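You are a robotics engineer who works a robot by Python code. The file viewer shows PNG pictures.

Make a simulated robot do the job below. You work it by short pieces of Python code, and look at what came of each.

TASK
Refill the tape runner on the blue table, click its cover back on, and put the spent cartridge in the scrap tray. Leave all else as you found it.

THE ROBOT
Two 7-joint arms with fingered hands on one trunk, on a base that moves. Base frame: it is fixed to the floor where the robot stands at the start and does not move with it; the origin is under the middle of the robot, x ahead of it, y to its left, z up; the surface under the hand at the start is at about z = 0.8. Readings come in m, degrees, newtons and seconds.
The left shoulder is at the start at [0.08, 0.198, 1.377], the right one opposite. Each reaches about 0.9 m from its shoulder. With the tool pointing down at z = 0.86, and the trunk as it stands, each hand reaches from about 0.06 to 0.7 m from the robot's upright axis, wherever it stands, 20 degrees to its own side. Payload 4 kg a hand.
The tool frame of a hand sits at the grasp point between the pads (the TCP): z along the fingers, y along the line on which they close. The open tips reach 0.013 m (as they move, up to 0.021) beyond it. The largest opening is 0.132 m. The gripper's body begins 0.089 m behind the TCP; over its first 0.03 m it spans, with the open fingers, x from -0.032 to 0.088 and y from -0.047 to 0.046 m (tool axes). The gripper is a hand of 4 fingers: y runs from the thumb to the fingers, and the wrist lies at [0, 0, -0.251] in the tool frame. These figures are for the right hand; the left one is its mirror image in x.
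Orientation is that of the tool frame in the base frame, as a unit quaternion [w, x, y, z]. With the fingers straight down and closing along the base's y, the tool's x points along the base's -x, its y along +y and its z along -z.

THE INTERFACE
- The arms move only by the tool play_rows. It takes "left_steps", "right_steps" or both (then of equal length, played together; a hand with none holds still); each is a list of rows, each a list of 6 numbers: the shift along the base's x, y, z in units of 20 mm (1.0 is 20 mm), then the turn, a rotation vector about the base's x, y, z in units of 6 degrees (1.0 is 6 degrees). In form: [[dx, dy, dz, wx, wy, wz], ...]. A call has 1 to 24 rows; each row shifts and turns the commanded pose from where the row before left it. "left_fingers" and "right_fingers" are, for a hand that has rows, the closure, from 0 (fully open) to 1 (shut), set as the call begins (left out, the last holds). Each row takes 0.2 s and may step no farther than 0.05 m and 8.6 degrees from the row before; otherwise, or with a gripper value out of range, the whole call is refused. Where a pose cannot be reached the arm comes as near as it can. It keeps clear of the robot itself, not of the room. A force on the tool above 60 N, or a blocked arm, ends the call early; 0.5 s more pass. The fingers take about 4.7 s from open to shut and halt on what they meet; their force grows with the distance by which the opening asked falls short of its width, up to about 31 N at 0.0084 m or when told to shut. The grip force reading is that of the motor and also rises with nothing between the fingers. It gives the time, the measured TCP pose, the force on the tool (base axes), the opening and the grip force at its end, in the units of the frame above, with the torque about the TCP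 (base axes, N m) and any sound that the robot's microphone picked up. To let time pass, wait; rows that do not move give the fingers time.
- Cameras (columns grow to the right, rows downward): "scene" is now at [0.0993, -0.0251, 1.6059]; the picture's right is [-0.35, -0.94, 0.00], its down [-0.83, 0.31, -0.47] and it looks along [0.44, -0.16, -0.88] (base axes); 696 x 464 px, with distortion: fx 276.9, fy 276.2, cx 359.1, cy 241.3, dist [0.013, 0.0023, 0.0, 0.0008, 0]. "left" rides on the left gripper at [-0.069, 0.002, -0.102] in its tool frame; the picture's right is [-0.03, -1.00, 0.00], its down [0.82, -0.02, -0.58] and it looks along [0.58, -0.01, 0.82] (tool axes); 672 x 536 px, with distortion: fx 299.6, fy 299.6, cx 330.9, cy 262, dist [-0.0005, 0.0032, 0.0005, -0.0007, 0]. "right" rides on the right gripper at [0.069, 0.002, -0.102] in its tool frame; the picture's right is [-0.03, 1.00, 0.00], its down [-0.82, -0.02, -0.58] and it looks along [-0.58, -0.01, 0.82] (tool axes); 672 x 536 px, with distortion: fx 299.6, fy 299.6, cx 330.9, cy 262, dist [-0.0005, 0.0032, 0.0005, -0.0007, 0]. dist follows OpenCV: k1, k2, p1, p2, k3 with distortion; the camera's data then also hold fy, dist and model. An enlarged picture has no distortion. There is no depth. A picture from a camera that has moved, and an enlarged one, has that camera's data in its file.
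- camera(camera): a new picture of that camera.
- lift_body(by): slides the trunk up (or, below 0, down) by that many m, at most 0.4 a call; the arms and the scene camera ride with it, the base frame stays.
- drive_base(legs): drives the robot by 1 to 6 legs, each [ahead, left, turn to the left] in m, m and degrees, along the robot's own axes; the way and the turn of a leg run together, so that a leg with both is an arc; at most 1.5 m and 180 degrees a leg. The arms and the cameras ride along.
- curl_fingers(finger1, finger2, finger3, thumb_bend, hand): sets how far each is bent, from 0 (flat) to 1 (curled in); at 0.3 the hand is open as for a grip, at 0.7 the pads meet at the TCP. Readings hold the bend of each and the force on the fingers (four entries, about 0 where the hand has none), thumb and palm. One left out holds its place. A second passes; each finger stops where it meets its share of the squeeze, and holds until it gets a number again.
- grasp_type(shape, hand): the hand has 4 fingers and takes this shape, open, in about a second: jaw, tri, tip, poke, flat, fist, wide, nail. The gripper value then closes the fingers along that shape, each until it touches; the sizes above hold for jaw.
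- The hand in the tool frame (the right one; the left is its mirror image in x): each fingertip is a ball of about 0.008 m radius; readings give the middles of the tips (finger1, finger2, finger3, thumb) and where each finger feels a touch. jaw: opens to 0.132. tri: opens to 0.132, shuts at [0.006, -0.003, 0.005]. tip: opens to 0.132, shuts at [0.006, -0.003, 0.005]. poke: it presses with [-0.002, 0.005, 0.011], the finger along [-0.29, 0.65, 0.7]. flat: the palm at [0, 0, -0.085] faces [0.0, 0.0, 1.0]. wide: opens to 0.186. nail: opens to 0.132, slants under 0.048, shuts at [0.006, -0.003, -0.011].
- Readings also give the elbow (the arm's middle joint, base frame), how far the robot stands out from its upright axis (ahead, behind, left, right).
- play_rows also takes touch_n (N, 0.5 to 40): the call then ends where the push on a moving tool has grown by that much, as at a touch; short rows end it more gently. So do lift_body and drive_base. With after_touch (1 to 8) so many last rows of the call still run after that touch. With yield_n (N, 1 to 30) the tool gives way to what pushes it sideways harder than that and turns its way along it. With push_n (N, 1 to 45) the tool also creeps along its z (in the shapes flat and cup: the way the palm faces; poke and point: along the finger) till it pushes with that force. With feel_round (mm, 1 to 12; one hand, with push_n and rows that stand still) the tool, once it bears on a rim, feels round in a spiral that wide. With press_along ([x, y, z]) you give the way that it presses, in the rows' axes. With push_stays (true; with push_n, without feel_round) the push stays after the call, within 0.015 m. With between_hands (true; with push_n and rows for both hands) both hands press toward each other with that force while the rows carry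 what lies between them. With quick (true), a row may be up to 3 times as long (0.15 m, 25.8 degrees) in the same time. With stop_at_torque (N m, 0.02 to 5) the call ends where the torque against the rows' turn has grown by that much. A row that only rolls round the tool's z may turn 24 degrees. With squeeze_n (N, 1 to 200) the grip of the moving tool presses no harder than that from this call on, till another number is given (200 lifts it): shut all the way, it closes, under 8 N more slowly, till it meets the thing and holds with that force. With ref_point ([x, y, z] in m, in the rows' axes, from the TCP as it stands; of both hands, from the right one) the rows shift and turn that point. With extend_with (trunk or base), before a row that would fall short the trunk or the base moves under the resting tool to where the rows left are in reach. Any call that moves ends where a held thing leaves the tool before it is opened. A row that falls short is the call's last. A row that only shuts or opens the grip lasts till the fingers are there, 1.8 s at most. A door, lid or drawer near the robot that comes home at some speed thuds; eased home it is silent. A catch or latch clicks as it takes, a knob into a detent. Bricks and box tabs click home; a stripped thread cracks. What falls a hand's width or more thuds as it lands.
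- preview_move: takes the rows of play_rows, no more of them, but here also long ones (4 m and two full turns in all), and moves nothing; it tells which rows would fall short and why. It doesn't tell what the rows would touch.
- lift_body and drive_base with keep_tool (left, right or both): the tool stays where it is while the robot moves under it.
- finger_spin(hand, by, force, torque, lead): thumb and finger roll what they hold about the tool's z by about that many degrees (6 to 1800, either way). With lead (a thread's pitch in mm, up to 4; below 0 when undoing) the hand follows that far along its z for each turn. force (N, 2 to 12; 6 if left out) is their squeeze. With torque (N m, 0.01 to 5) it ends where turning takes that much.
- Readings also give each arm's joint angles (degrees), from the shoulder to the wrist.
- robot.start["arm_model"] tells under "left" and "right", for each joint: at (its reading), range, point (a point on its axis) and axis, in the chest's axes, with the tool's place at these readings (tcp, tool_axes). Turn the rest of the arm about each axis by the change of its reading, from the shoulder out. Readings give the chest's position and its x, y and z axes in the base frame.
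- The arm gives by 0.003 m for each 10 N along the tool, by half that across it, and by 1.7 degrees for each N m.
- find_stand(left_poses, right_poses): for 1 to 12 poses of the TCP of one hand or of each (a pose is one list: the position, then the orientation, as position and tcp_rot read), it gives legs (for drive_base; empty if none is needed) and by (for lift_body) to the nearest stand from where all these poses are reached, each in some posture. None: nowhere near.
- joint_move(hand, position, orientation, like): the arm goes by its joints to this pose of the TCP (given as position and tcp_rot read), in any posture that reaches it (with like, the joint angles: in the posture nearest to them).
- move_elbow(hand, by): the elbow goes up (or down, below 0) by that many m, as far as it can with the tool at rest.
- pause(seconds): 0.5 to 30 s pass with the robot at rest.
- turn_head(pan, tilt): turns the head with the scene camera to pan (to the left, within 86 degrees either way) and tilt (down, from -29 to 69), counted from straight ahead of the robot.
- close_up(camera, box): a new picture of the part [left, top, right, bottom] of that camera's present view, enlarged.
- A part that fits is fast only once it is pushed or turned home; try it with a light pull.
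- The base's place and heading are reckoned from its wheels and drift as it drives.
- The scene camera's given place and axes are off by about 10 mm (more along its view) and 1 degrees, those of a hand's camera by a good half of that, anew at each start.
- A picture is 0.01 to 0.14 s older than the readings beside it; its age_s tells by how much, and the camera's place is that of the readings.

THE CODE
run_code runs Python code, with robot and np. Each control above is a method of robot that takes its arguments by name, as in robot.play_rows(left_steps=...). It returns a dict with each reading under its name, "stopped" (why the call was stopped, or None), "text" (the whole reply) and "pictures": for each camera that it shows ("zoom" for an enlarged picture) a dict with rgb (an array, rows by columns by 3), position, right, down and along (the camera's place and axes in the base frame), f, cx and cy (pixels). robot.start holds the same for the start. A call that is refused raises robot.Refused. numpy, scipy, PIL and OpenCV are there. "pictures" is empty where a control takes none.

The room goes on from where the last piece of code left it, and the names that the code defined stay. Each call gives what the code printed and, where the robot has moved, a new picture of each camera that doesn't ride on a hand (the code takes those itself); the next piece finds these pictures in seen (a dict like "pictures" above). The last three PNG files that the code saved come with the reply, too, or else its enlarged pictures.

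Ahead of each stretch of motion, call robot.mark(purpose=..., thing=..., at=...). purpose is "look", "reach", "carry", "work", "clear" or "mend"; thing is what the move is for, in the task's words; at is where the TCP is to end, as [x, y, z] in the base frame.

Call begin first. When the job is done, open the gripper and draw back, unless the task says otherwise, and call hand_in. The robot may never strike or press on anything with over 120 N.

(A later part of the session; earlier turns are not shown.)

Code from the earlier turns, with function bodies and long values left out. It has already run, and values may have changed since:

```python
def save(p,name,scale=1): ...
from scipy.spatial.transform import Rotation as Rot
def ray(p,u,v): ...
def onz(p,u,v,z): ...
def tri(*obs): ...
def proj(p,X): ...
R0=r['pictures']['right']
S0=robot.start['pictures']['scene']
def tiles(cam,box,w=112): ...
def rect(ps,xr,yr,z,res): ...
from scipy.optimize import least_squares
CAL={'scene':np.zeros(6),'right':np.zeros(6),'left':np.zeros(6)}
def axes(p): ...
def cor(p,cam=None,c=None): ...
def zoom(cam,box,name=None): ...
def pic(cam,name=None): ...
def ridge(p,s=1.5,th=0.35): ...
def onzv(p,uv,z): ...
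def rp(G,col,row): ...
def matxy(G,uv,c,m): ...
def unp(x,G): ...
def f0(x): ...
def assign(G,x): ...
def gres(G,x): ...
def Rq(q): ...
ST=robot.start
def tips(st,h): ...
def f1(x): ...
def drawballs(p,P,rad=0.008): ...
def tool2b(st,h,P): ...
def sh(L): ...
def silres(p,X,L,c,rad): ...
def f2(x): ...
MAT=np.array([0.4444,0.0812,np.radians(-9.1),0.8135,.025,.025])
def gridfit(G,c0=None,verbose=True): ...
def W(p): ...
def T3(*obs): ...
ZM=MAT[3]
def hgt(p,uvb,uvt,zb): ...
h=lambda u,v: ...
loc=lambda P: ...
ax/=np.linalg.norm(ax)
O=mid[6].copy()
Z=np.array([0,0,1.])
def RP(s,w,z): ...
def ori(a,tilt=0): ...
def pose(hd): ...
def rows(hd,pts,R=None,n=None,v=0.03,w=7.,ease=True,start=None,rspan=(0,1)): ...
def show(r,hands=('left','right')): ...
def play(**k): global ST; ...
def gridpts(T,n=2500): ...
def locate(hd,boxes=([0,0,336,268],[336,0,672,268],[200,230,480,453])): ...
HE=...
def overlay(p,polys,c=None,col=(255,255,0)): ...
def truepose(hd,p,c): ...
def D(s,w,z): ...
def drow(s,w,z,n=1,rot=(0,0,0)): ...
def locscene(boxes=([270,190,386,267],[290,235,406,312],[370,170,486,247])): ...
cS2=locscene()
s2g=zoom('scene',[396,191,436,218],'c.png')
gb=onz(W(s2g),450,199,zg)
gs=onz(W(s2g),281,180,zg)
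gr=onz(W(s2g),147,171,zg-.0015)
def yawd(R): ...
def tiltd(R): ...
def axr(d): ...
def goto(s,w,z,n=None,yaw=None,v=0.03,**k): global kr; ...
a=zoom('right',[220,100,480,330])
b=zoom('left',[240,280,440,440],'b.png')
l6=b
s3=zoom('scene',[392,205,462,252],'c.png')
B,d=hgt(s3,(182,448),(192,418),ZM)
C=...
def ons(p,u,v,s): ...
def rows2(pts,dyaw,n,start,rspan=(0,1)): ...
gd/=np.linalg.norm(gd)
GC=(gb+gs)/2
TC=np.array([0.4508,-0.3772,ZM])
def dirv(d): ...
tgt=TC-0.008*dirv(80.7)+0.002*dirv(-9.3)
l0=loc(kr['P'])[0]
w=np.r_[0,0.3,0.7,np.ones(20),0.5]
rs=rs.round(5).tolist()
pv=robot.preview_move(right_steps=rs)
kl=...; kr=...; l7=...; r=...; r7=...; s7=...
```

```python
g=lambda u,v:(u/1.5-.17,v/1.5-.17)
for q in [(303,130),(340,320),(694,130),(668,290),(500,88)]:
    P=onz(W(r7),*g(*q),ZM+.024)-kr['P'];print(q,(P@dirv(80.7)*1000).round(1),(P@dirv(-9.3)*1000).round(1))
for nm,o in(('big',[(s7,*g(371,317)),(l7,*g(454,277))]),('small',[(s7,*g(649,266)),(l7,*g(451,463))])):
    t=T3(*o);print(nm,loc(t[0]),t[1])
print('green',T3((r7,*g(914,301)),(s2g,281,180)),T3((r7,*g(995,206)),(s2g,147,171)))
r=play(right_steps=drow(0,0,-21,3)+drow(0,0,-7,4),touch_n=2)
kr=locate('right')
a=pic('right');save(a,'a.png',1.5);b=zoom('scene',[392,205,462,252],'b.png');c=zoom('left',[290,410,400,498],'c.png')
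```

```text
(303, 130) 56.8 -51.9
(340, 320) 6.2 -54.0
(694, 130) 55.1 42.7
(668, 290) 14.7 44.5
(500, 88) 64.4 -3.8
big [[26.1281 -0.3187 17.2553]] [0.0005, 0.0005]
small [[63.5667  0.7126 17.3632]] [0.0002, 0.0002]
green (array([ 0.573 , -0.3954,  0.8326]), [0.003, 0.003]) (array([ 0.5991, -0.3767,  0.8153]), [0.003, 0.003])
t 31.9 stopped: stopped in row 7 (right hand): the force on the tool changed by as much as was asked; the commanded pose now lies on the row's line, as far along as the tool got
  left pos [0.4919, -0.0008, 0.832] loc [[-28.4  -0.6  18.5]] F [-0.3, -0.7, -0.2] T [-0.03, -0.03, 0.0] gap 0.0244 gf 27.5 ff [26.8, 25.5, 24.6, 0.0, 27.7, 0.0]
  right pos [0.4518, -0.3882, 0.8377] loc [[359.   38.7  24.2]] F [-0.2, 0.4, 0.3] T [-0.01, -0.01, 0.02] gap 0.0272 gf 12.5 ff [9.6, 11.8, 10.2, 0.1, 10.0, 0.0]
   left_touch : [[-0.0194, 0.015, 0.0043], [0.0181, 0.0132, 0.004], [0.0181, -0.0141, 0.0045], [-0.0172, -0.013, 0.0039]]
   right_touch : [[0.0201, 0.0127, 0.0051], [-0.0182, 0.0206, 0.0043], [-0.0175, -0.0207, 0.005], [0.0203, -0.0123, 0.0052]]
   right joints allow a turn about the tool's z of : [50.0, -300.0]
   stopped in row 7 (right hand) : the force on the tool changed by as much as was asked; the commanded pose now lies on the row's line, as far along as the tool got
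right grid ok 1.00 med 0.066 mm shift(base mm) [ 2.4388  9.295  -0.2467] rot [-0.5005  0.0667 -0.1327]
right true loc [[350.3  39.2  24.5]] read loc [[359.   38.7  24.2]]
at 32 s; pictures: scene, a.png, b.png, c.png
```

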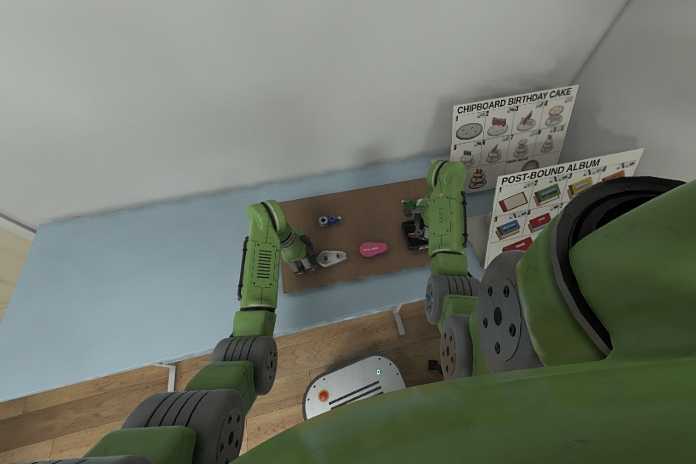

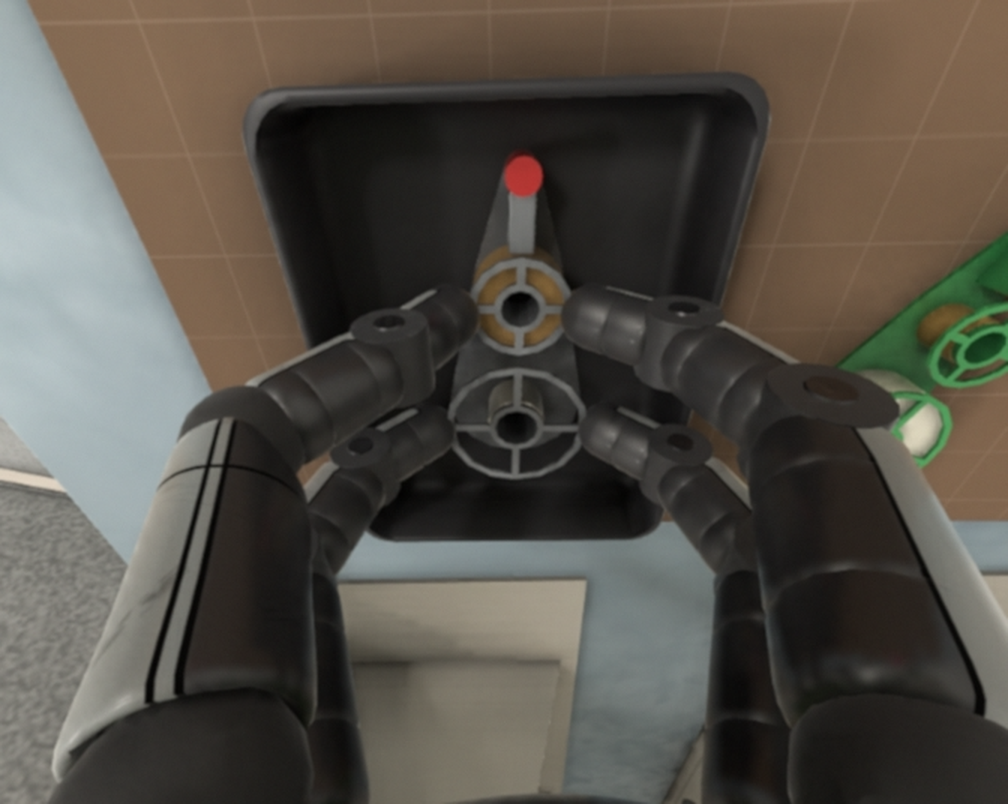

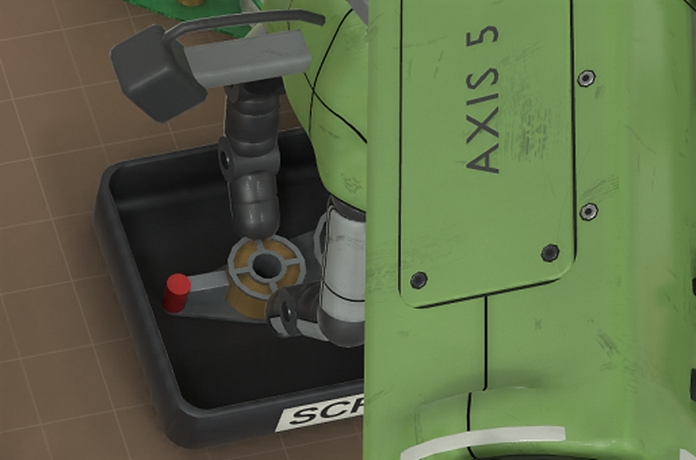

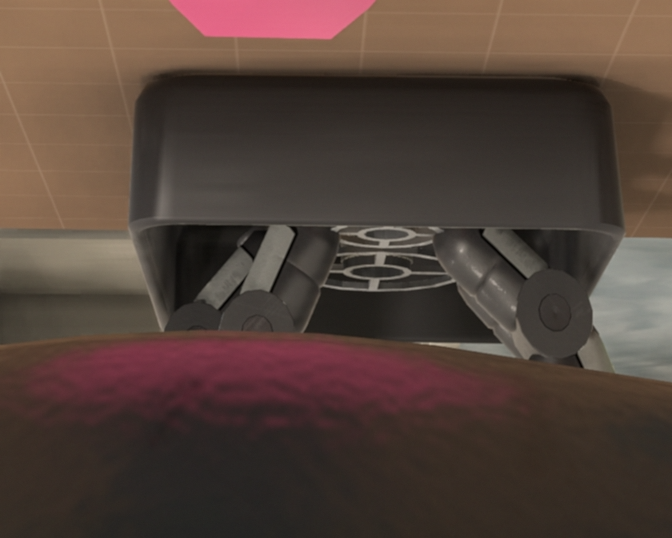

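```python
def gridfit(G,c0=None,verbose=True):
    cam=G['p']['cam'];cp=CAL[cam].copy();c=cp.copy() if c0 is None else c0.copy();k=G['kind'];ar=np.arange(len(k))
    v=matxy(G,G['uv'],c,MAT)[ar,k]
    ph=[np.angle(np.exp(2j*np.pi*v[k==i]/.025).sum())/2/np.pi*.025 for i in(0,1)]
    c[:3]-=axes(G['p']).T@(ph[0]*dirv(np.degrees(MAT[2]))+ph[1]*dirv(np.degrees(MAT[2])+90))
    for th in(0.008,0.003,0.001):
        v=matxy(G,G['uv'],c,MAT)[ar,k];idx=np.round(v/.025);ok=np.abs(v-idx*.025)<th
        def f(c):
            e=(matxy(G,G['uv'],c,MAT)[ar,k]-idx*.025)[ok]/(th/5)
            return np.r_[(c-cp)/np.r_[[.006]*3,np.radians([.6]*3)],np.sign(e)*np.sqrt(np.log1p(e*e))*np.sqrt(300/len(e))]
        c=least_squares(f,c,x_scale=.01).x
    v=matxy(G,G['uv'],c,MAT)[ar,k]
    if verbose: print(cam,'grid ok %.2f med %.3f mm'%(ok.mean(),1000*np.median(np.abs(v-idx*.025)[ok])),'shift(base mm)',(1000*axes(G['p'])@(c-cp)[:3]).round(1),'rot',np.degrees(axes(G['p'])@(c-cp)[3:]).round(2))
    return c
r7['c']=gridfit([x for x in HE if x[0]=='right'][-2][1])
t1=T3((r7,*g(914,301)),(s2g,281,180));t2=T3((r7,*g(995,206)),(s2g,147,171));print(t1,t2,gs,gr)
def byaw(R): x=R.apply([1,0,0]);return np.degrees(np.arctan2(x[1],x[0]))
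d0=-0.0035*dirv(-9.3)
robot.mark(purpose='clear',thing="spent cartridge",at=(kr['P']+d0+Z*.03).tolist())
r=play(right_steps=[list(d0/0.02)+[0,0,0],[0]*6,[0]*6],right_fingers=0.65)
print(r['right_fingertips'])
kr=locate('right')
a=pic('right');save(a,'a.png',1.5);c=zoom('left',[290,410,400,498],'c.png')
```

```text
right grid ok 1.00 med 0.070 mm shift(base mm) [ 1.3  9.8 -0.3] rot [-0.38  0.19 -0.03]
(array([ 0.5744, -0.3925,  0.8316]), [0.0004, 0.0004]) (array([ 0.5894, -0.3676,  0.8284]), [0.0, 0.0]) [ 0.5758 -0.394   0.8293] [ 0.5898 -0.3678  0.8278]
t 33.0 stopped: None
  left pos [0.4918, -0.0006, 0.832] loc [[-28.6  -0.7  18.5]] F [0.3, -0.5, 0.3] T [-0.01, -0.01, -0.03] gap 0.0244 gf 28.1 ff [26.8, 25.6, 24.6, 0.1, 27.8, 0.0]
  right pos [0.4484, -0.3862, 0.8386] loc [[357.8  35.   25.1]] F [1.1, 0.0, 3.2] T [-0.08, 0.01, 0.01] gap 0.0456 gf 0.0 ff [0.0, 2.8, 3.7, 0.0, 0.1, 0.0]
   left_mean force : [-0.03, -0.18, -0.11]
   left_touch : [[-0.0191, 0.0154, 0.0037], [0.0177, 0.0143, 0.0043], [0.0182, -0.0143, 0.004], [-0.0183, -0.0134, 0.0042]]
   right_mean force : [0.42, 0.04, 0.73]
   right_touch : [None, [-0.0184, 0.0466, -0.0015], [-0.0184, -0.0471, -0.0001], None]
   right joints allow a turn about the tool's z of : [50.0, -300.0]
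[[0.018, 0.0289, 0.0048], [-0.0181, 0.031, 0.0036], [-0.0181, -0.0318, 0.0052], [0.0192, -0.0311, 0.0055]]
right grid ok 1.00 med 0.060 mm shift(base mm) [ 2.1 10.  -1. ] rot [-0.39  0.11 -0.1 ]
right true loc [[348.3  34.8  24.6]] read loc [[357.8  35.   25.1]]
at 33 s; pictures: scene, a.png, c.png
```

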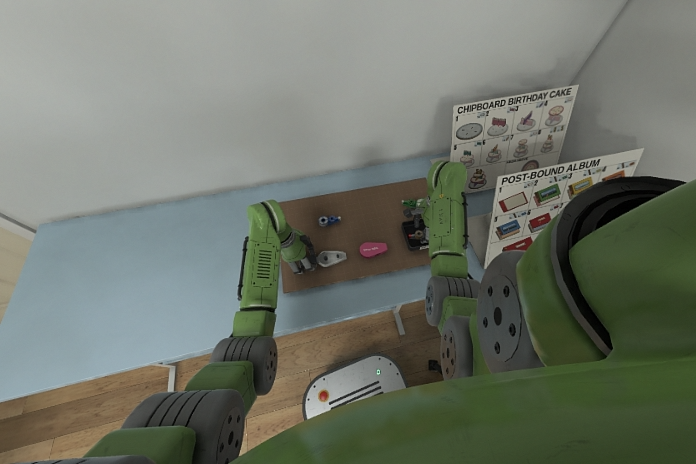

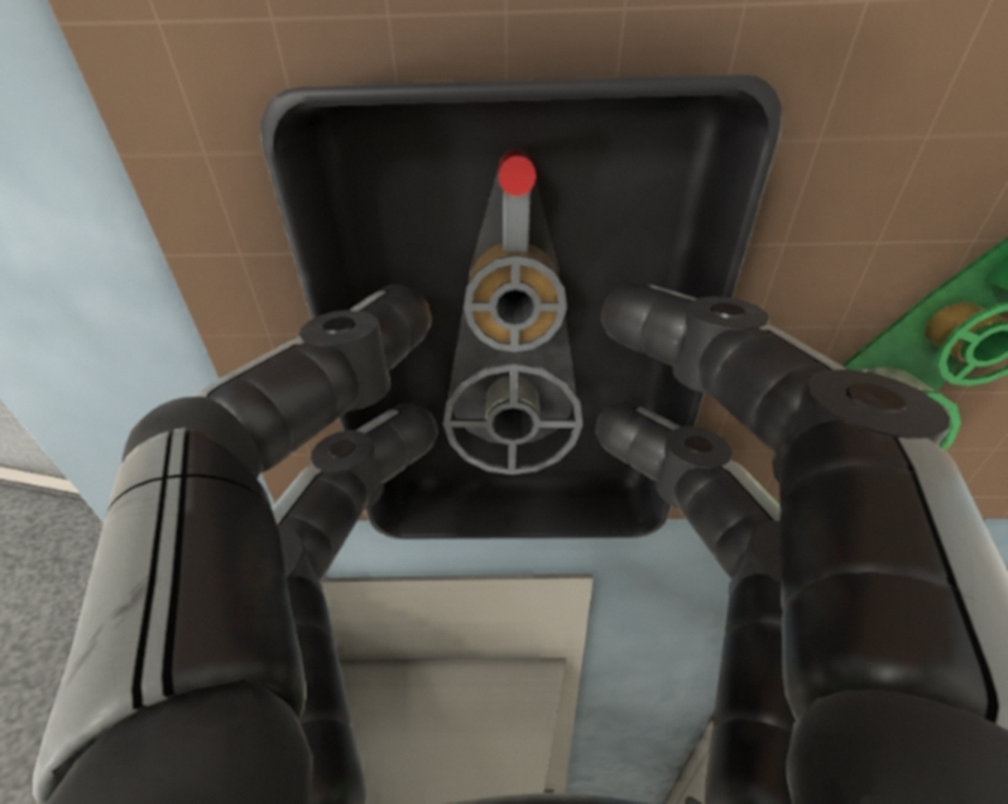

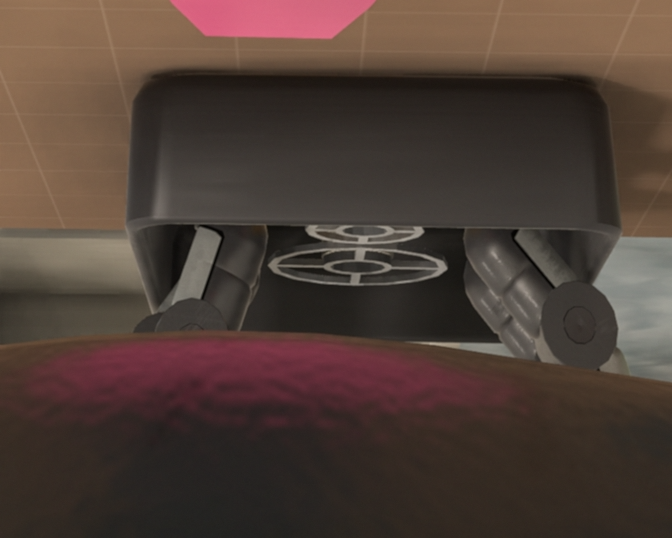

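```python
print('board',onz(W(S0),448,197,0.805),T3((S0,448,197),(R0,0,228))[0])
GC=(gb+gs)/2+np.array([-0.0004,0.0003,0]);GC[2]=ZM
Rt=Rot.from_rotvec(Z*np.radians(61.2-byaw(kr['R'])))*kr['R']
P0=kr['P']
rs=rows('right',[P0+Z*.025,P0+Z*.042+[0.003,0,0],GC+Z*.066-[0.005,0,0],GC+Z*.038],Rt,n=10,start=(kr['P'],kr['R']),rspan=(0.2,0.9))
pv=robot.preview_move(right_steps=rs);print(pv['text']);print(np.cumsum(np.array(rs),0)*[20,20,20,6,6,6])
if 'every row' in pv['text']:
    robot.mark(purpose='reach',thing="new (green) cartridge",at=(GC+Z*.0195).tolist())
    r=play(right_steps=rs)
    kr=locate('right');print(byaw(kr['R']),tiltd(kr['R']),(kr['P']-GC)*1000)
    r8=zoom('right',[200,80,500,320]);r8['c']=kr['c'];save(r8,'a.png',1.5);pic('right','b.png')
```

```text
board [ 0.5608 -0.5348  0.805 ] [ 0.4506 -0.4454  0.9153]
every row is in reach
right fingertips at the last pose, as now bent (base frame): [[0.599, -0.418, 0.845], [0.583, -0.451, 0.846], [0.528, -0.42, 0.845], [0.548, -0.389, 0.845]]
[[  0.       0.       7.2912   0.      -0.      -0.    ]
 [  0.2972   0.      22.9102   0.      -0.      -0.    ]
 [  9.4056  -2.1536  38.4916   0.      -0.      -1.5724]
 [ 29.1726  -8.0712  41.1188   0.      -0.      -4.9905]
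 [ 49.0884 -14.1432  41.7358   0.      -0.      -8.4086]
 [ 69.003  -20.2418  41.4676   0.      -0.     -11.8268]
 [ 88.8666 -26.2512  39.8066   0.      -0.     -15.2449]
 [107.8528 -31.7598  33.9258   0.      -0.     -18.6631]
 [114.768  -33.1538  20.6206   0.      -0.     -19.6201]
 [116.0498 -33.1538  13.4428   0.      -0.     -19.6201]]
t 35.4 stopped: None
  left pos [0.4917, -0.0008, 0.832] loc [[-28.4  -0.8  18.5]] F [0.0, -0.5, -0.1] T [0.02, 0.02, 0.01] gap 0.0244 gf 27.6 ff [26.7, 25.6, 24.6, 0.0, 27.8, 0.0]
  right pos [0.5642, -0.4196, 0.8487] loc [[367.  155.2  35.2]] F [0.5, -0.7, -0.3] T [0.01, -0.01, 0.01] gap 0.0459 gf 0.0 ff [0.1, 0.0, 0.0, 0.1, 0.0, 0.0]
   left_touch : [[-0.0193, 0.0152, 0.0041], [0.0181, 0.0139, 0.0037], [0.018, -0.0139, 0.0039], [-0.0174, -0.0127, 0.0037]]
   right joints allow a turn about the tool's z of : [20.0, -330.0]
right grid ok 1.00 med 0.030 mm shift(base mm) [ 0.5 10.2 -0.9] rot [-0.5   0.25 -0.11]
right true loc [[357.8 153.3  35. ]] read loc [[367.  155.2  35.2]]
60.979252151696684 [ 0.46 -0.22] [-2.0213 -0.2106 34.9584]
at 35 s; pictures: scene, a.png, b.png
```

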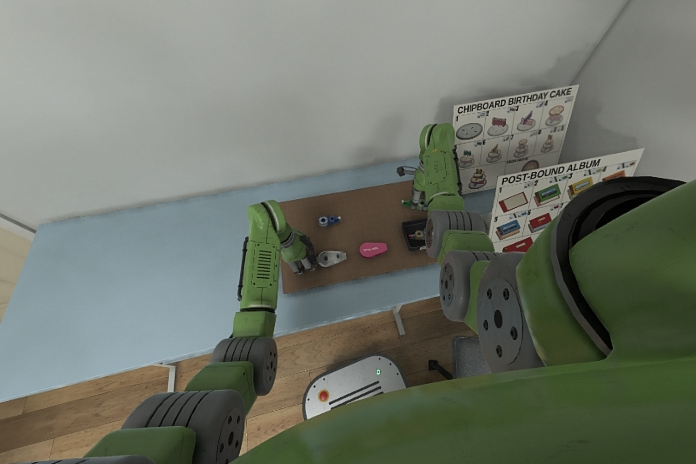

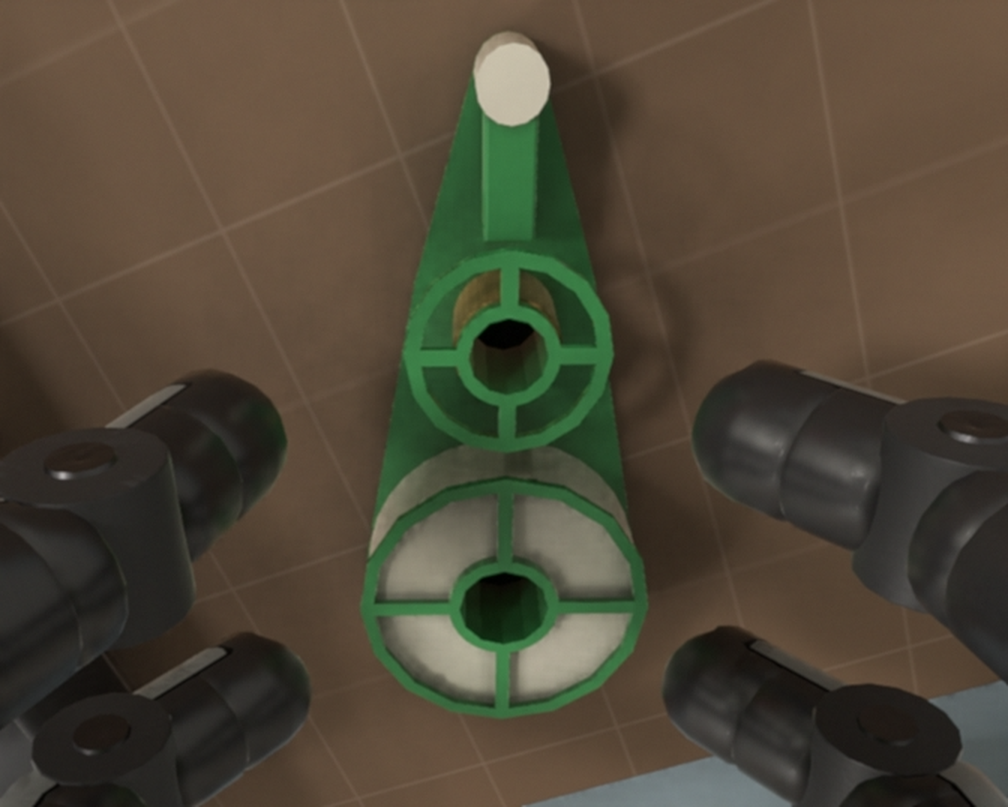

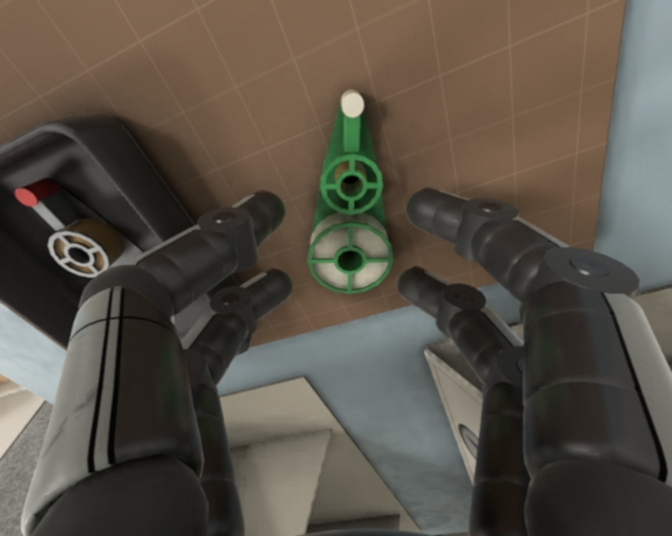

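```python
tb=T3((r8,*g(504,607)),(s2g,450,199));ts=T3((r8,*g(508,357)),(s2g,281,180),(r7,*g(914,301)));tr=T3((r8,*g(513,83)),(s2g,147,171),(r7,*g(995,206)))
print(tb,ts,tr)
gb=onz(W(r8),*g(504,607),ZM+.0166);gs=onz(W(r8),*g(508,357),ZM+.0166);gr=onz(W(r8),*g(513,83),ZM+.015)
gy=np.degrees(np.arctan2((gr-gb)[1],(gr-gb)[0]));print(gb,gs,gr,gy,np.linalg.norm(gs-gb))
GC=(gb+gs)/2;GC[2]=ZM
l0=loc(GC)[0]
r=goto(l0[0],l0[1],20.3,n=3,yaw=yawd(kr['R'])+gy-byaw(kr['R']),touch_n=3,right_fingers=0.61)
print((kr['P']-GC)@dirv(gy)*1000,(kr['P']-GC)@dirv(gy-90)*1000)
a=zoom('right',[220,100,480,330]);a['c']=kr['c'];save(a,'a.png',1.5)
```

```text
(array([ 0.558 , -0.4272,  0.8283]), [0.0, 0.0]) (array([ 0.5762, -0.3939,  0.8292]), [0.0002, 0.0004, 0.0005]) (array([ 0.5907, -0.3683,  0.8268]), [0.0001, 0.0003, 0.0002])
[ 0.5585 -0.4261  0.8301] [ 0.5764 -0.3938  0.8301] [ 0.5908 -0.368   0.8285] 60.90186653975142 0.036861540008027376
t 36.4 stopped: None
  left pos [0.492, -0.0009, 0.8319] loc [[-28.4  -0.5  18.4]] F [0.3, 0.1, 0.2] T [0.01, -0.01, 0.02] gap 0.0244 gf 27.8 ff [26.8, 25.6, 24.6, 0.1, 27.9, 0.1]
  right pos [0.569, -0.4207, 0.8365] loc [[367.1 160.1  23. ]] F [-1.0, 0.2, 0.2] T [0.01, 0.02, -0.02] gap 0.0505 gf 0.0 ff [0.0, 0.0, 0.1, 0.0, 0.0, 0.1]
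   left_touch : [[-0.0189, 0.015, 0.0044], [0.0176, 0.0133, 0.0039], [0.018, -0.0137, 0.0035], [-0.0176, -0.0133, 0.004]]
   right joints allow a turn about the tool's z of : [20.0, -330.0]
right grid ok 0.99 med 0.025 mm shift(base mm) [ 0.4  9.3 -2.3] rot [-0.42  0.21 -0.08]
right true loc [[358.7 158.3  21.3]] read loc [[367.1 160.1  23. ]]
yaw 162.71 tilt [ 0.46 -0.12]
-1.221278482041305 2.382643896348763
at 36 s; pictures: scene, a.png
```

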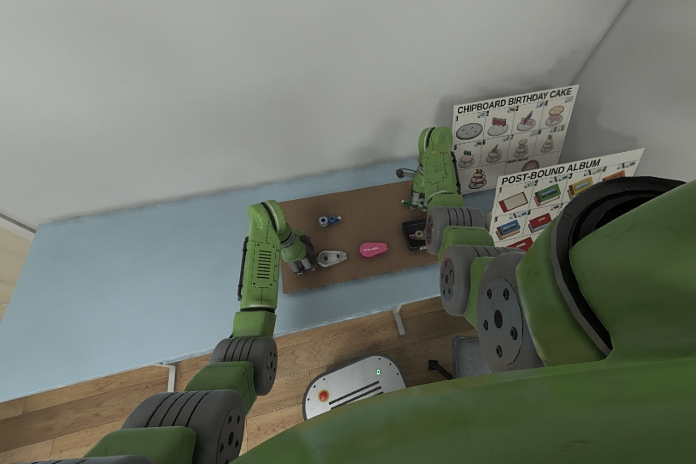

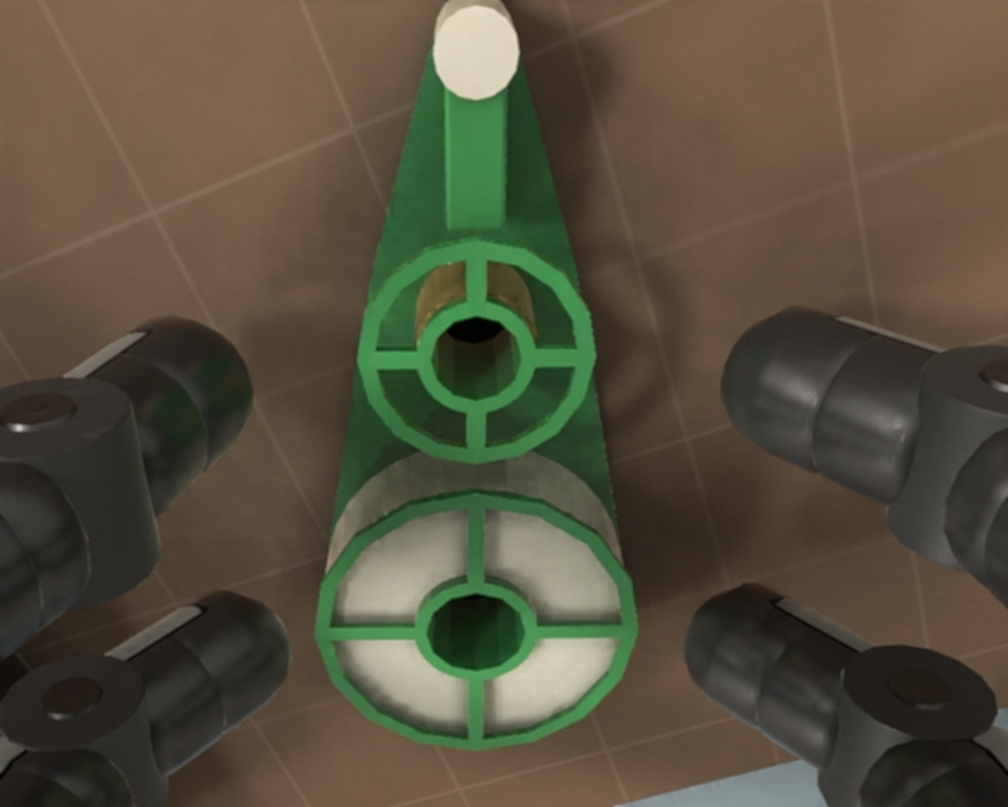

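```python
d0=-0.0008*dirv(gy-90)-0.0017*Z
r=play(right_steps=[list(d0/0.02)+[0,0,0]]+[[0]*6]*5,right_fingers=1.0,squeeze_n=12)
print(r['right_fingertips'])
kr=locate('right');print((kr['P']-GC)@dirv(gy)*1000,(kr['P']-GC)@dirv(gy-90)*1000,tiltd(kr['R']))
a=zoom('right',[220,100,480,330]);a['c']=kr['c'];save(a,'a.png',1.5);r9=a;kr9=kr
```

```text
t 38.0 stopped: None
  left pos [0.492, -0.0009, 0.8319] loc [[-28.4  -0.5  18.4]] F [-0.2, -0.3, -0.1] T [0.0, 0.03, -0.01] gap 0.0244 gf 28.5 ff [26.9, 25.6, 24.5, 0.0, 27.8, 0.0]
  right pos [0.5677, -0.4203, 0.8323] loc [[367.  158.7  18.8]] F [-1.0, 0.9, -0.8] T [0.01, -0.03, -0.01] gap 0.0262 gf 12.1 ff [8.3, 9.0, 8.8, 0.1, 8.6, 0.0]
   left_mean force : [0.04, -0.05, -0.12]
   left_touch : [[-0.0189, 0.0146, 0.0033], [0.0176, 0.0135, 0.0039], [0.0183, -0.0142, 0.0033], [-0.0184, -0.0126, 0.0033]]
   right_mean force : [-0.06, -0.16, 0.01]
   right_touch : [[0.0207, 0.013, 0.0052], [-0.0169, 0.0208, 0.0046], [-0.0168, -0.0209, 0.0045], [0.0197, -0.0122, 0.0047]]
   right joints allow a turn about the tool's z of : [20.0, -330.0]
[[0.0179, 0.0186, 0.0052], [-0.0184, 0.025, 0.0048], [-0.0167, -0.0253, 0.0049], [0.0192, -0.0161, 0.0048]]
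right grid ok 1.00 med 0.025 mm shift(base mm) [ 0.6 10.3 -0.6] rot [-0.36  0.15 -0.1 ]
right true loc [[357.4 157.   18.6]] read loc [[367.  158.7  18.8]]
-0.3092166123471207 0.6928517460893493 [ 0.22 -0.07]
at 38 s; pictures: scene, a.png
```

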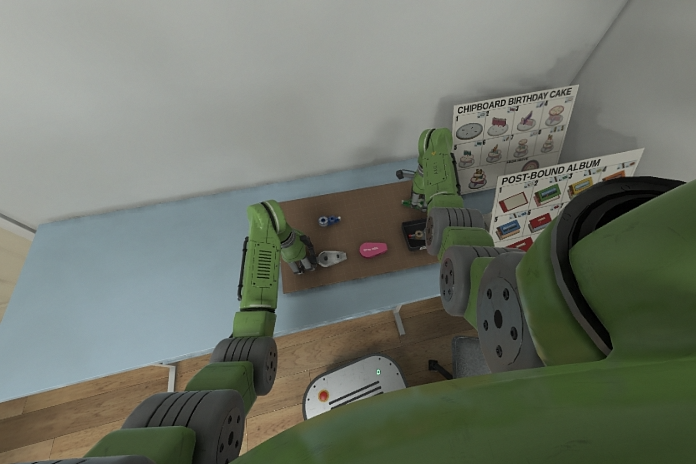

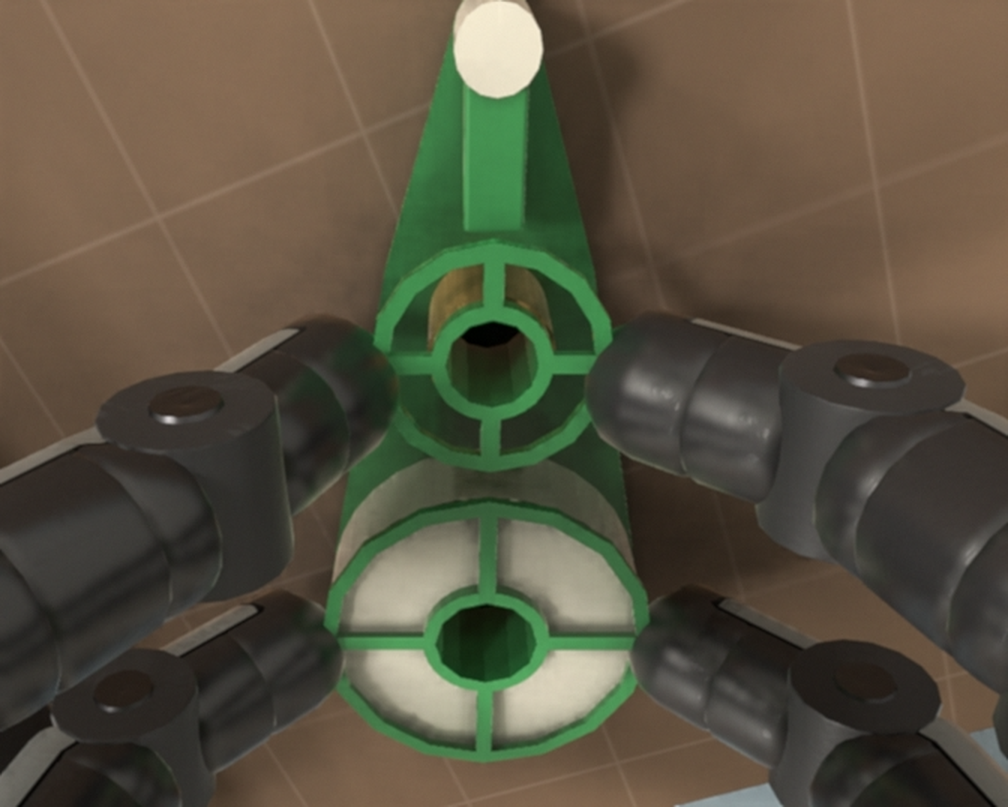

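```python
robot.mark(purpose='carry',thing="new (green) cartridge",at=RP(44,0,23).tolist())
r=play(right_steps=[[0,0,0.3,0,0,0],[0,0,0.5,0,0,0.7],[0,0,0.6,0,0,1.4]])
ok=min(r['right_finger forces'][i] for i in(0,1,2,4))>4
P0,R0_=pose('right');dy=(2.3-yawd(R0_))%360;print(dy)
rs=np.array(rows('right',[P0+Z*.03-0.02*ax,RP(250,90,82),RP(52,0,75),RP(46,0.3,46)],None,n=24))
w=np.r_[np.ones(21),.7,.3,0];rs[:,5]=dy/6*w/w.sum();print(rs[:,5].max()*6)
rs=rs.round(5).tolist()
pv=robot.preview_move(right_steps=rs);print(pv['text'])
if ok and 'every row' in pv['text']:
    r=play(right_steps=rs)
    kr=locate('right');print(yawd(kr['R']),tiltd(kr['R']));kl=locate('left')
    r10=zoom('right',[220,90,480,320]);r10['c']=kr['c'];save(r10,'a.png',2)
    l10=zoom('left',[260,280,420,408]);l10['c']=kl['c'];save(l10,'b.png',1.5)
```

```text
t 39.1 stopped: None
  left pos [0.4918, -0.0008, 0.832] loc [[-28.4  -0.7  18.5]] F [-0.9, 0.8, 0.1] T [-0.01, -0.02, 0.01] gap 0.0244 gf 28.1 ff [26.7, 25.6, 24.6, 0.0, 27.8, 0.0]
  right pos [0.5679, -0.4187, 0.8613] loc [[365.4 158.6  47.8]] F [0.7, 0.2, -0.5] T [0.03, -0.02, 0.03] gap 0.0263 gf 11.8 ff [9.6, 10.2, 10.0, 0.0, 9.9, 0.0]
   left_touch : [[-0.0184, 0.0151, 0.0033], [0.0178, 0.0135, 0.0036], [0.0178, -0.0146, 0.0047], [-0.0174, -0.013, 0.0036]]
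   right_touch : [[0.0197, 0.0129, 0.0055], [-0.017, 0.0212, 0.0054], [-0.0171, -0.0212, 0.0049], [0.02, -0.0112, 0.0052]]
   right joints allow a turn about the tool's z of : [30.0, -310.0]
187.17834853151123
8.508106751432328
every row is in reach
right fingertips at the last pose, as now bent (base frame): [[0.456, -0.089, 0.855], [0.454, -0.053, 0.855], [0.505, -0.061, 0.855], [0.491, -0.096, 0.855]]
t 45.1 stopped: None
  left pos [0.492, 0.0004, 0.8303] loc [[-29.6  -0.7  16.8]] F [0.6, -0.2, 0.2] T [0.03, 0.01, 0.04] gap 0.0244 gf 28.7 ff [26.8, 25.7, 24.7, 0.0, 27.6, 0.0]
  right pos [0.4758, -0.0753, 0.8581] loc [[47.8 -1.2 44.6]] F [-0.7, 0.9, -0.3] T [-0.03, 0.01, 0.01] gap 0.0263 gf 11.8 ff [9.4, 10.3, 9.9, 0.1, 10.0, 0.0]
   left_touch : [[-0.0197, 0.0141, 0.0031], [0.0183, 0.0138, 0.0044], [0.0182, -0.014, 0.0047], [-0.0181, -0.0127, 0.0037]]
   right_touch : [[0.0198, 0.0132, 0.0049], [-0.0167, 0.0217, 0.0049], [-0.0171, -0.0221, 0.0052], [0.0203, -0.0119, 0.0049]]
   right joints allow a turn about the tool's z of : [190.0, -160.0]
right grid ok 1.00 med 0.039 mm shift(base mm) [ 0.1  1.7 -0.5] rot [ 0.39  0.02 -0.  ]
right true loc [[45.4 -1.6 44.6]] read loc [[47.8 -1.2 44.6]]
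2.4577506047728703 [-0.48  0.13]
left grid ok 0.99 med 0.075 mm shift(base mm) [1.3 0.7 1.5] rot [-0.38  0.37 -0.09]
left true loc [[-29.9  -0.2  19. ]] read loc [[-29.6  -0.7  16.8]]
at 45 s; pictures: scene, a.png, b.png
```

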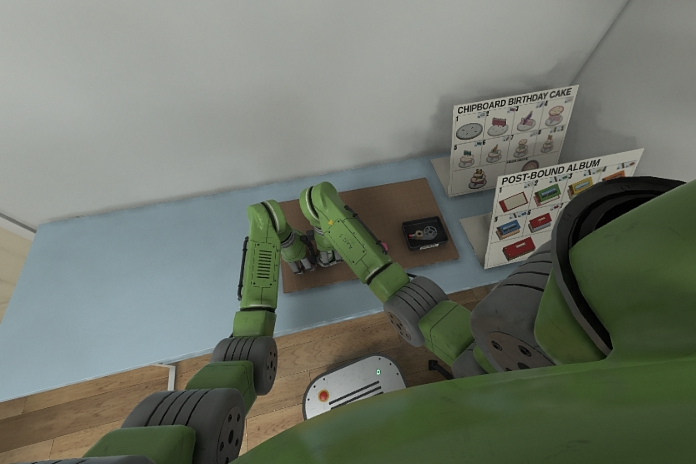

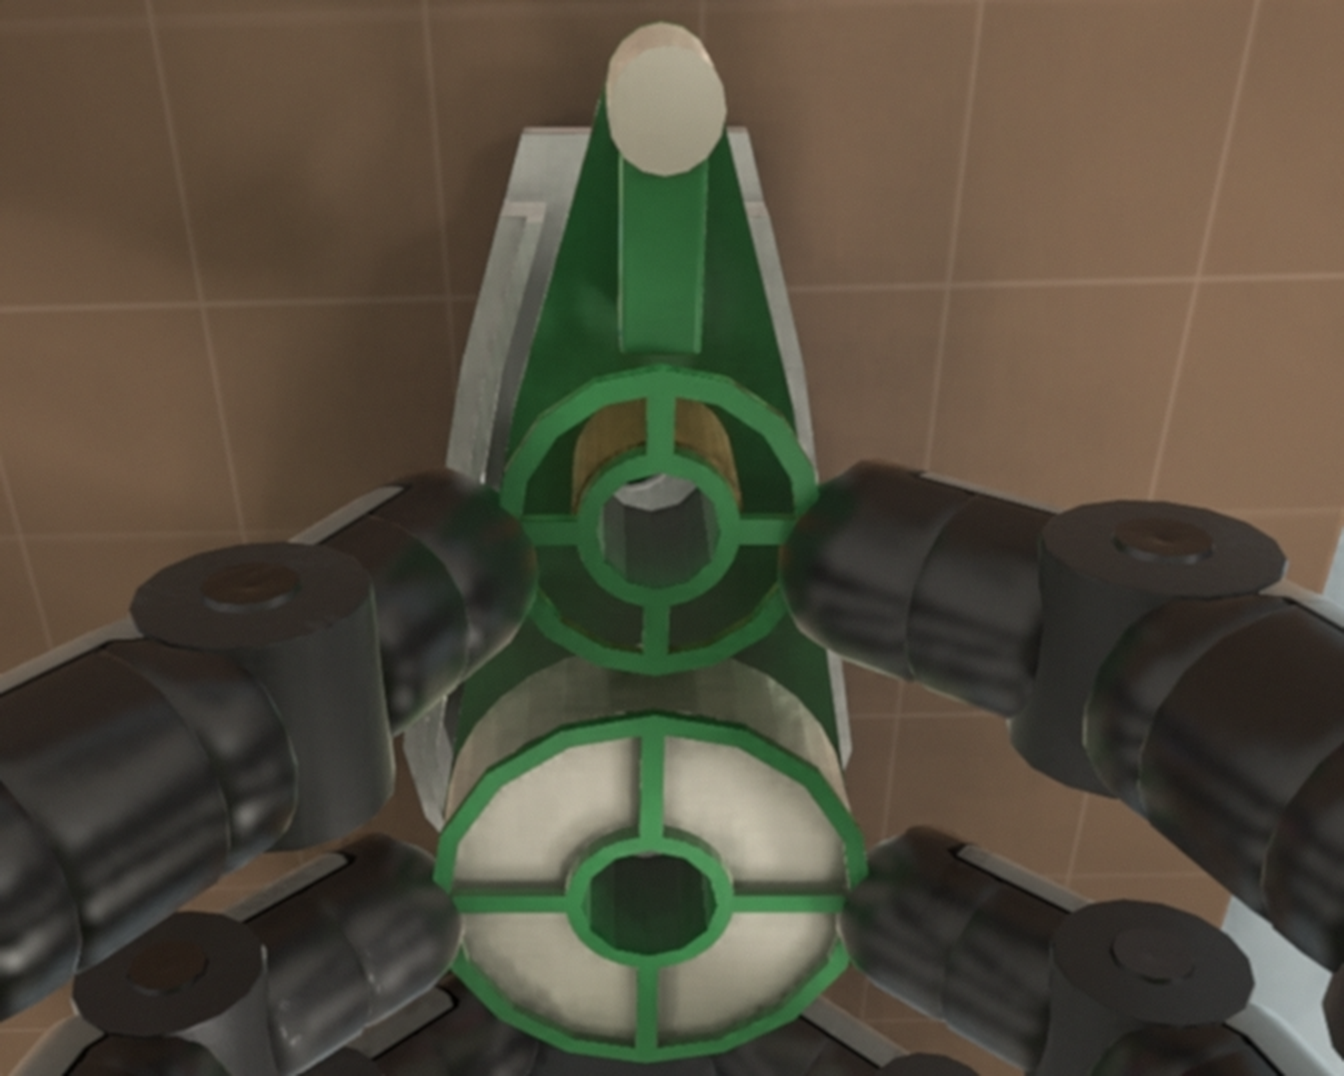

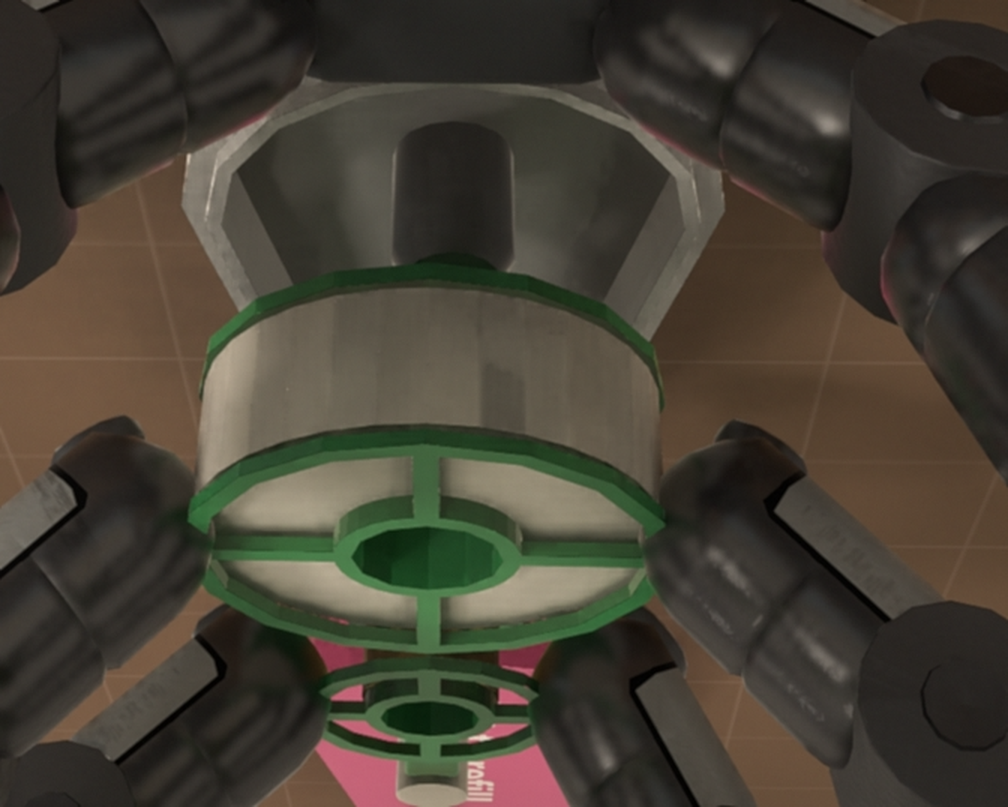

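```python
def camframe(p): q=W(p);return q['position'],axes(q)
def carry(P,pa,pb):
    oa,Ma=camframe(pa);ob,Mb=camframe(pb);return ob+(np.atleast_2d(P)-oa)@Ma@Mb.T
def onray(p,u,v,X):
    o,d=ray(W(p),u,v);return o+d*((X-o)@d)
sb=onray(l7,*g(454,277),T3((s7,*g(371,317)),(l7,*g(454,277)))[0]);ss=onray(l7,*g(451,463),T3((s7,*g(649,266)),(l7,*g(451,463)))[0])
SP=carry([sb,ss],l7,l10);print('spindles',loc(SP))
la=T3((s7,*g(785,198)),(l7,*g(522,499)));lb=T3((s7,*g(806,313)),(l7,*g(378,498)));print(la,lb)
LP=carry([la[0],lb[0]],l7,l10);print('lip ends',loc(LP),'seen right',loc(onz(W(r10),*h(546,221),LP[0,2])))
print('nose',loc(onz(W(r10),*h(523,134),ZM+.003)),loc(onz(W(r10),*h(748,134),ZM+.003)),'before',loc(onz(W(s7),*g(832,209),ZM+.0045)),loc(onz(W(s7),*g(855,341),ZM+.0045)),loc([sb,ss]))
for nm,o in(('big',[(r10,*h(650,903)),(l10,*g(428,556))]),('small',[(r10,*h(659,531)),(l10,*g(430,717))]),('roller',[(r10,*h(666,111)),(l10,*g(432,789))])):
    t=T3(*o);print(nm,loc(t[0]),t[1],loc(onray(*o[0],t[0])),loc(onray(*o[1],t[0])))
```

```text
spindles [[25.6432 -0.1156 17.5446]
 [63.0126  0.6875 17.5639]]
(array([ 0.4794, -0.1119,  0.8259]), [0.0002, 0.0002]) (array([ 0.4627, -0.109 ,  0.8258]), [0.0003, 0.0003])
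lip ends [[82.3189  9.5054 12.5054]
 [82.8155 -7.4711 12.4175]] seen right [[82.4409  8.8495 12.5054]]
nose [[87.9434 11.3113  3.    ]] [[88.3515 -9.4903  3.    ]] before [[89.1822 11.15    4.5   ]] [[89.4474 -9.0259  4.5   ]] [[26.244   0.1238 17.4637]
 [63.6134  0.932  17.4698]]
big [[28.8056 -1.9415 42.3718]] [0.0001, 0.0001] [[28.8082 -2.0344 42.3757]] [[28.803  -1.8487 42.368 ]]
small [[66.2181 -0.9738 42.5395]] [0.0001, 0.0001] [[66.22   -1.042  42.5424]] [[66.2162 -0.9057 42.5366]]
roller [[95.6256 -0.145  40.1239]] [0.0, 0.0] [[95.6259 -0.1573 40.1244]] [[95.6252 -0.1326 40.1234]]
at 45 s; pictures: none, as the robot has not moved
```

```python
HB=np.array([T3((r10,*h(650,903)),(l10,*g(428,556)))[0],T3((r10,*h(659,531)),(l10,*g(430,717)))[0]])
def check(sv=True):
    global kr,kl,ra,la_
    kr=locate('right');kl=locate('left')
    ra=zoom('right',[220,90,480,320]);ra['c']=kr['c'];la_=zoom('left',[260,280,420,408]);la_['c']=kl['c']
    if sv: save(ra,'a.png',1.5);save(la_,'b.png',1.5)
    H=loc(carry(HB,r10,ra));S=loc(carry([sb,ss],l7,la_));print('hubs',H.round(2),'\nhubs - spindles',(H-S).round(2))
    return H-S
r=play(right_steps=drow(-2.4,1.4,-7,3),touch_n=3)
e=check()
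```

```text
t 46.2 stopped: None
  left pos [0.4921, 0.0005, 0.8302] loc [[-29.8  -0.6  16.7]] F [-0.6, 0.3, 0.7] T [0.0, 0.0, 0.0] gap 0.0244 gf 27.7 ff [26.7, 25.7, 24.7, 0.1, 27.7, 0.1]
  right pos [0.4801, -0.0725, 0.8524] loc [[44.2  2.4 38.9]] F [0.5, -0.1, 0.5] T [0.01, -0.02, 0.01] gap 0.0263 gf 12.1 ff [9.5, 10.2, 9.9, 0.0, 9.9, 0.1]
   left_touch : [[-0.0195, 0.0151, 0.0041], [0.0176, 0.0131, 0.0042], [0.0185, -0.0141, 0.004], [-0.018, -0.0132, 0.0045]]
   right_touch : [[0.0201, 0.0127, 0.0047], [-0.0167, 0.0206, 0.0047], [-0.0169, -0.0205, 0.0052], [0.02, -0.0115, 0.0051]]
   right joints allow a turn about the tool's z of : [190.0, -160.0]
right grid ok 1.00 med 0.044 mm shift(base mm) [ 0.3  2.  -1.6] rot [ 0.39  0.1  -0.07]
right true loc [[41.5  2.  37.7]] read loc [[44.2  2.4 38.9]]
left grid ok 0.99 med 0.071 mm shift(base mm) [1.3 0.6 1.5] rot [-0.39  0.37 -0.09]
left true loc [[-29.9  -0.1  19. ]] read loc [[-29.8  -0.6  16.7]]
hubs [[26.44  0.62 35.55]
 [63.86  1.6  35.75]] 
hubs - spindles [[ 0.85  0.69 18.07]
 [ 0.89  0.86 18.24]]
at 46 s; pictures: scene, a.png, b.png
```

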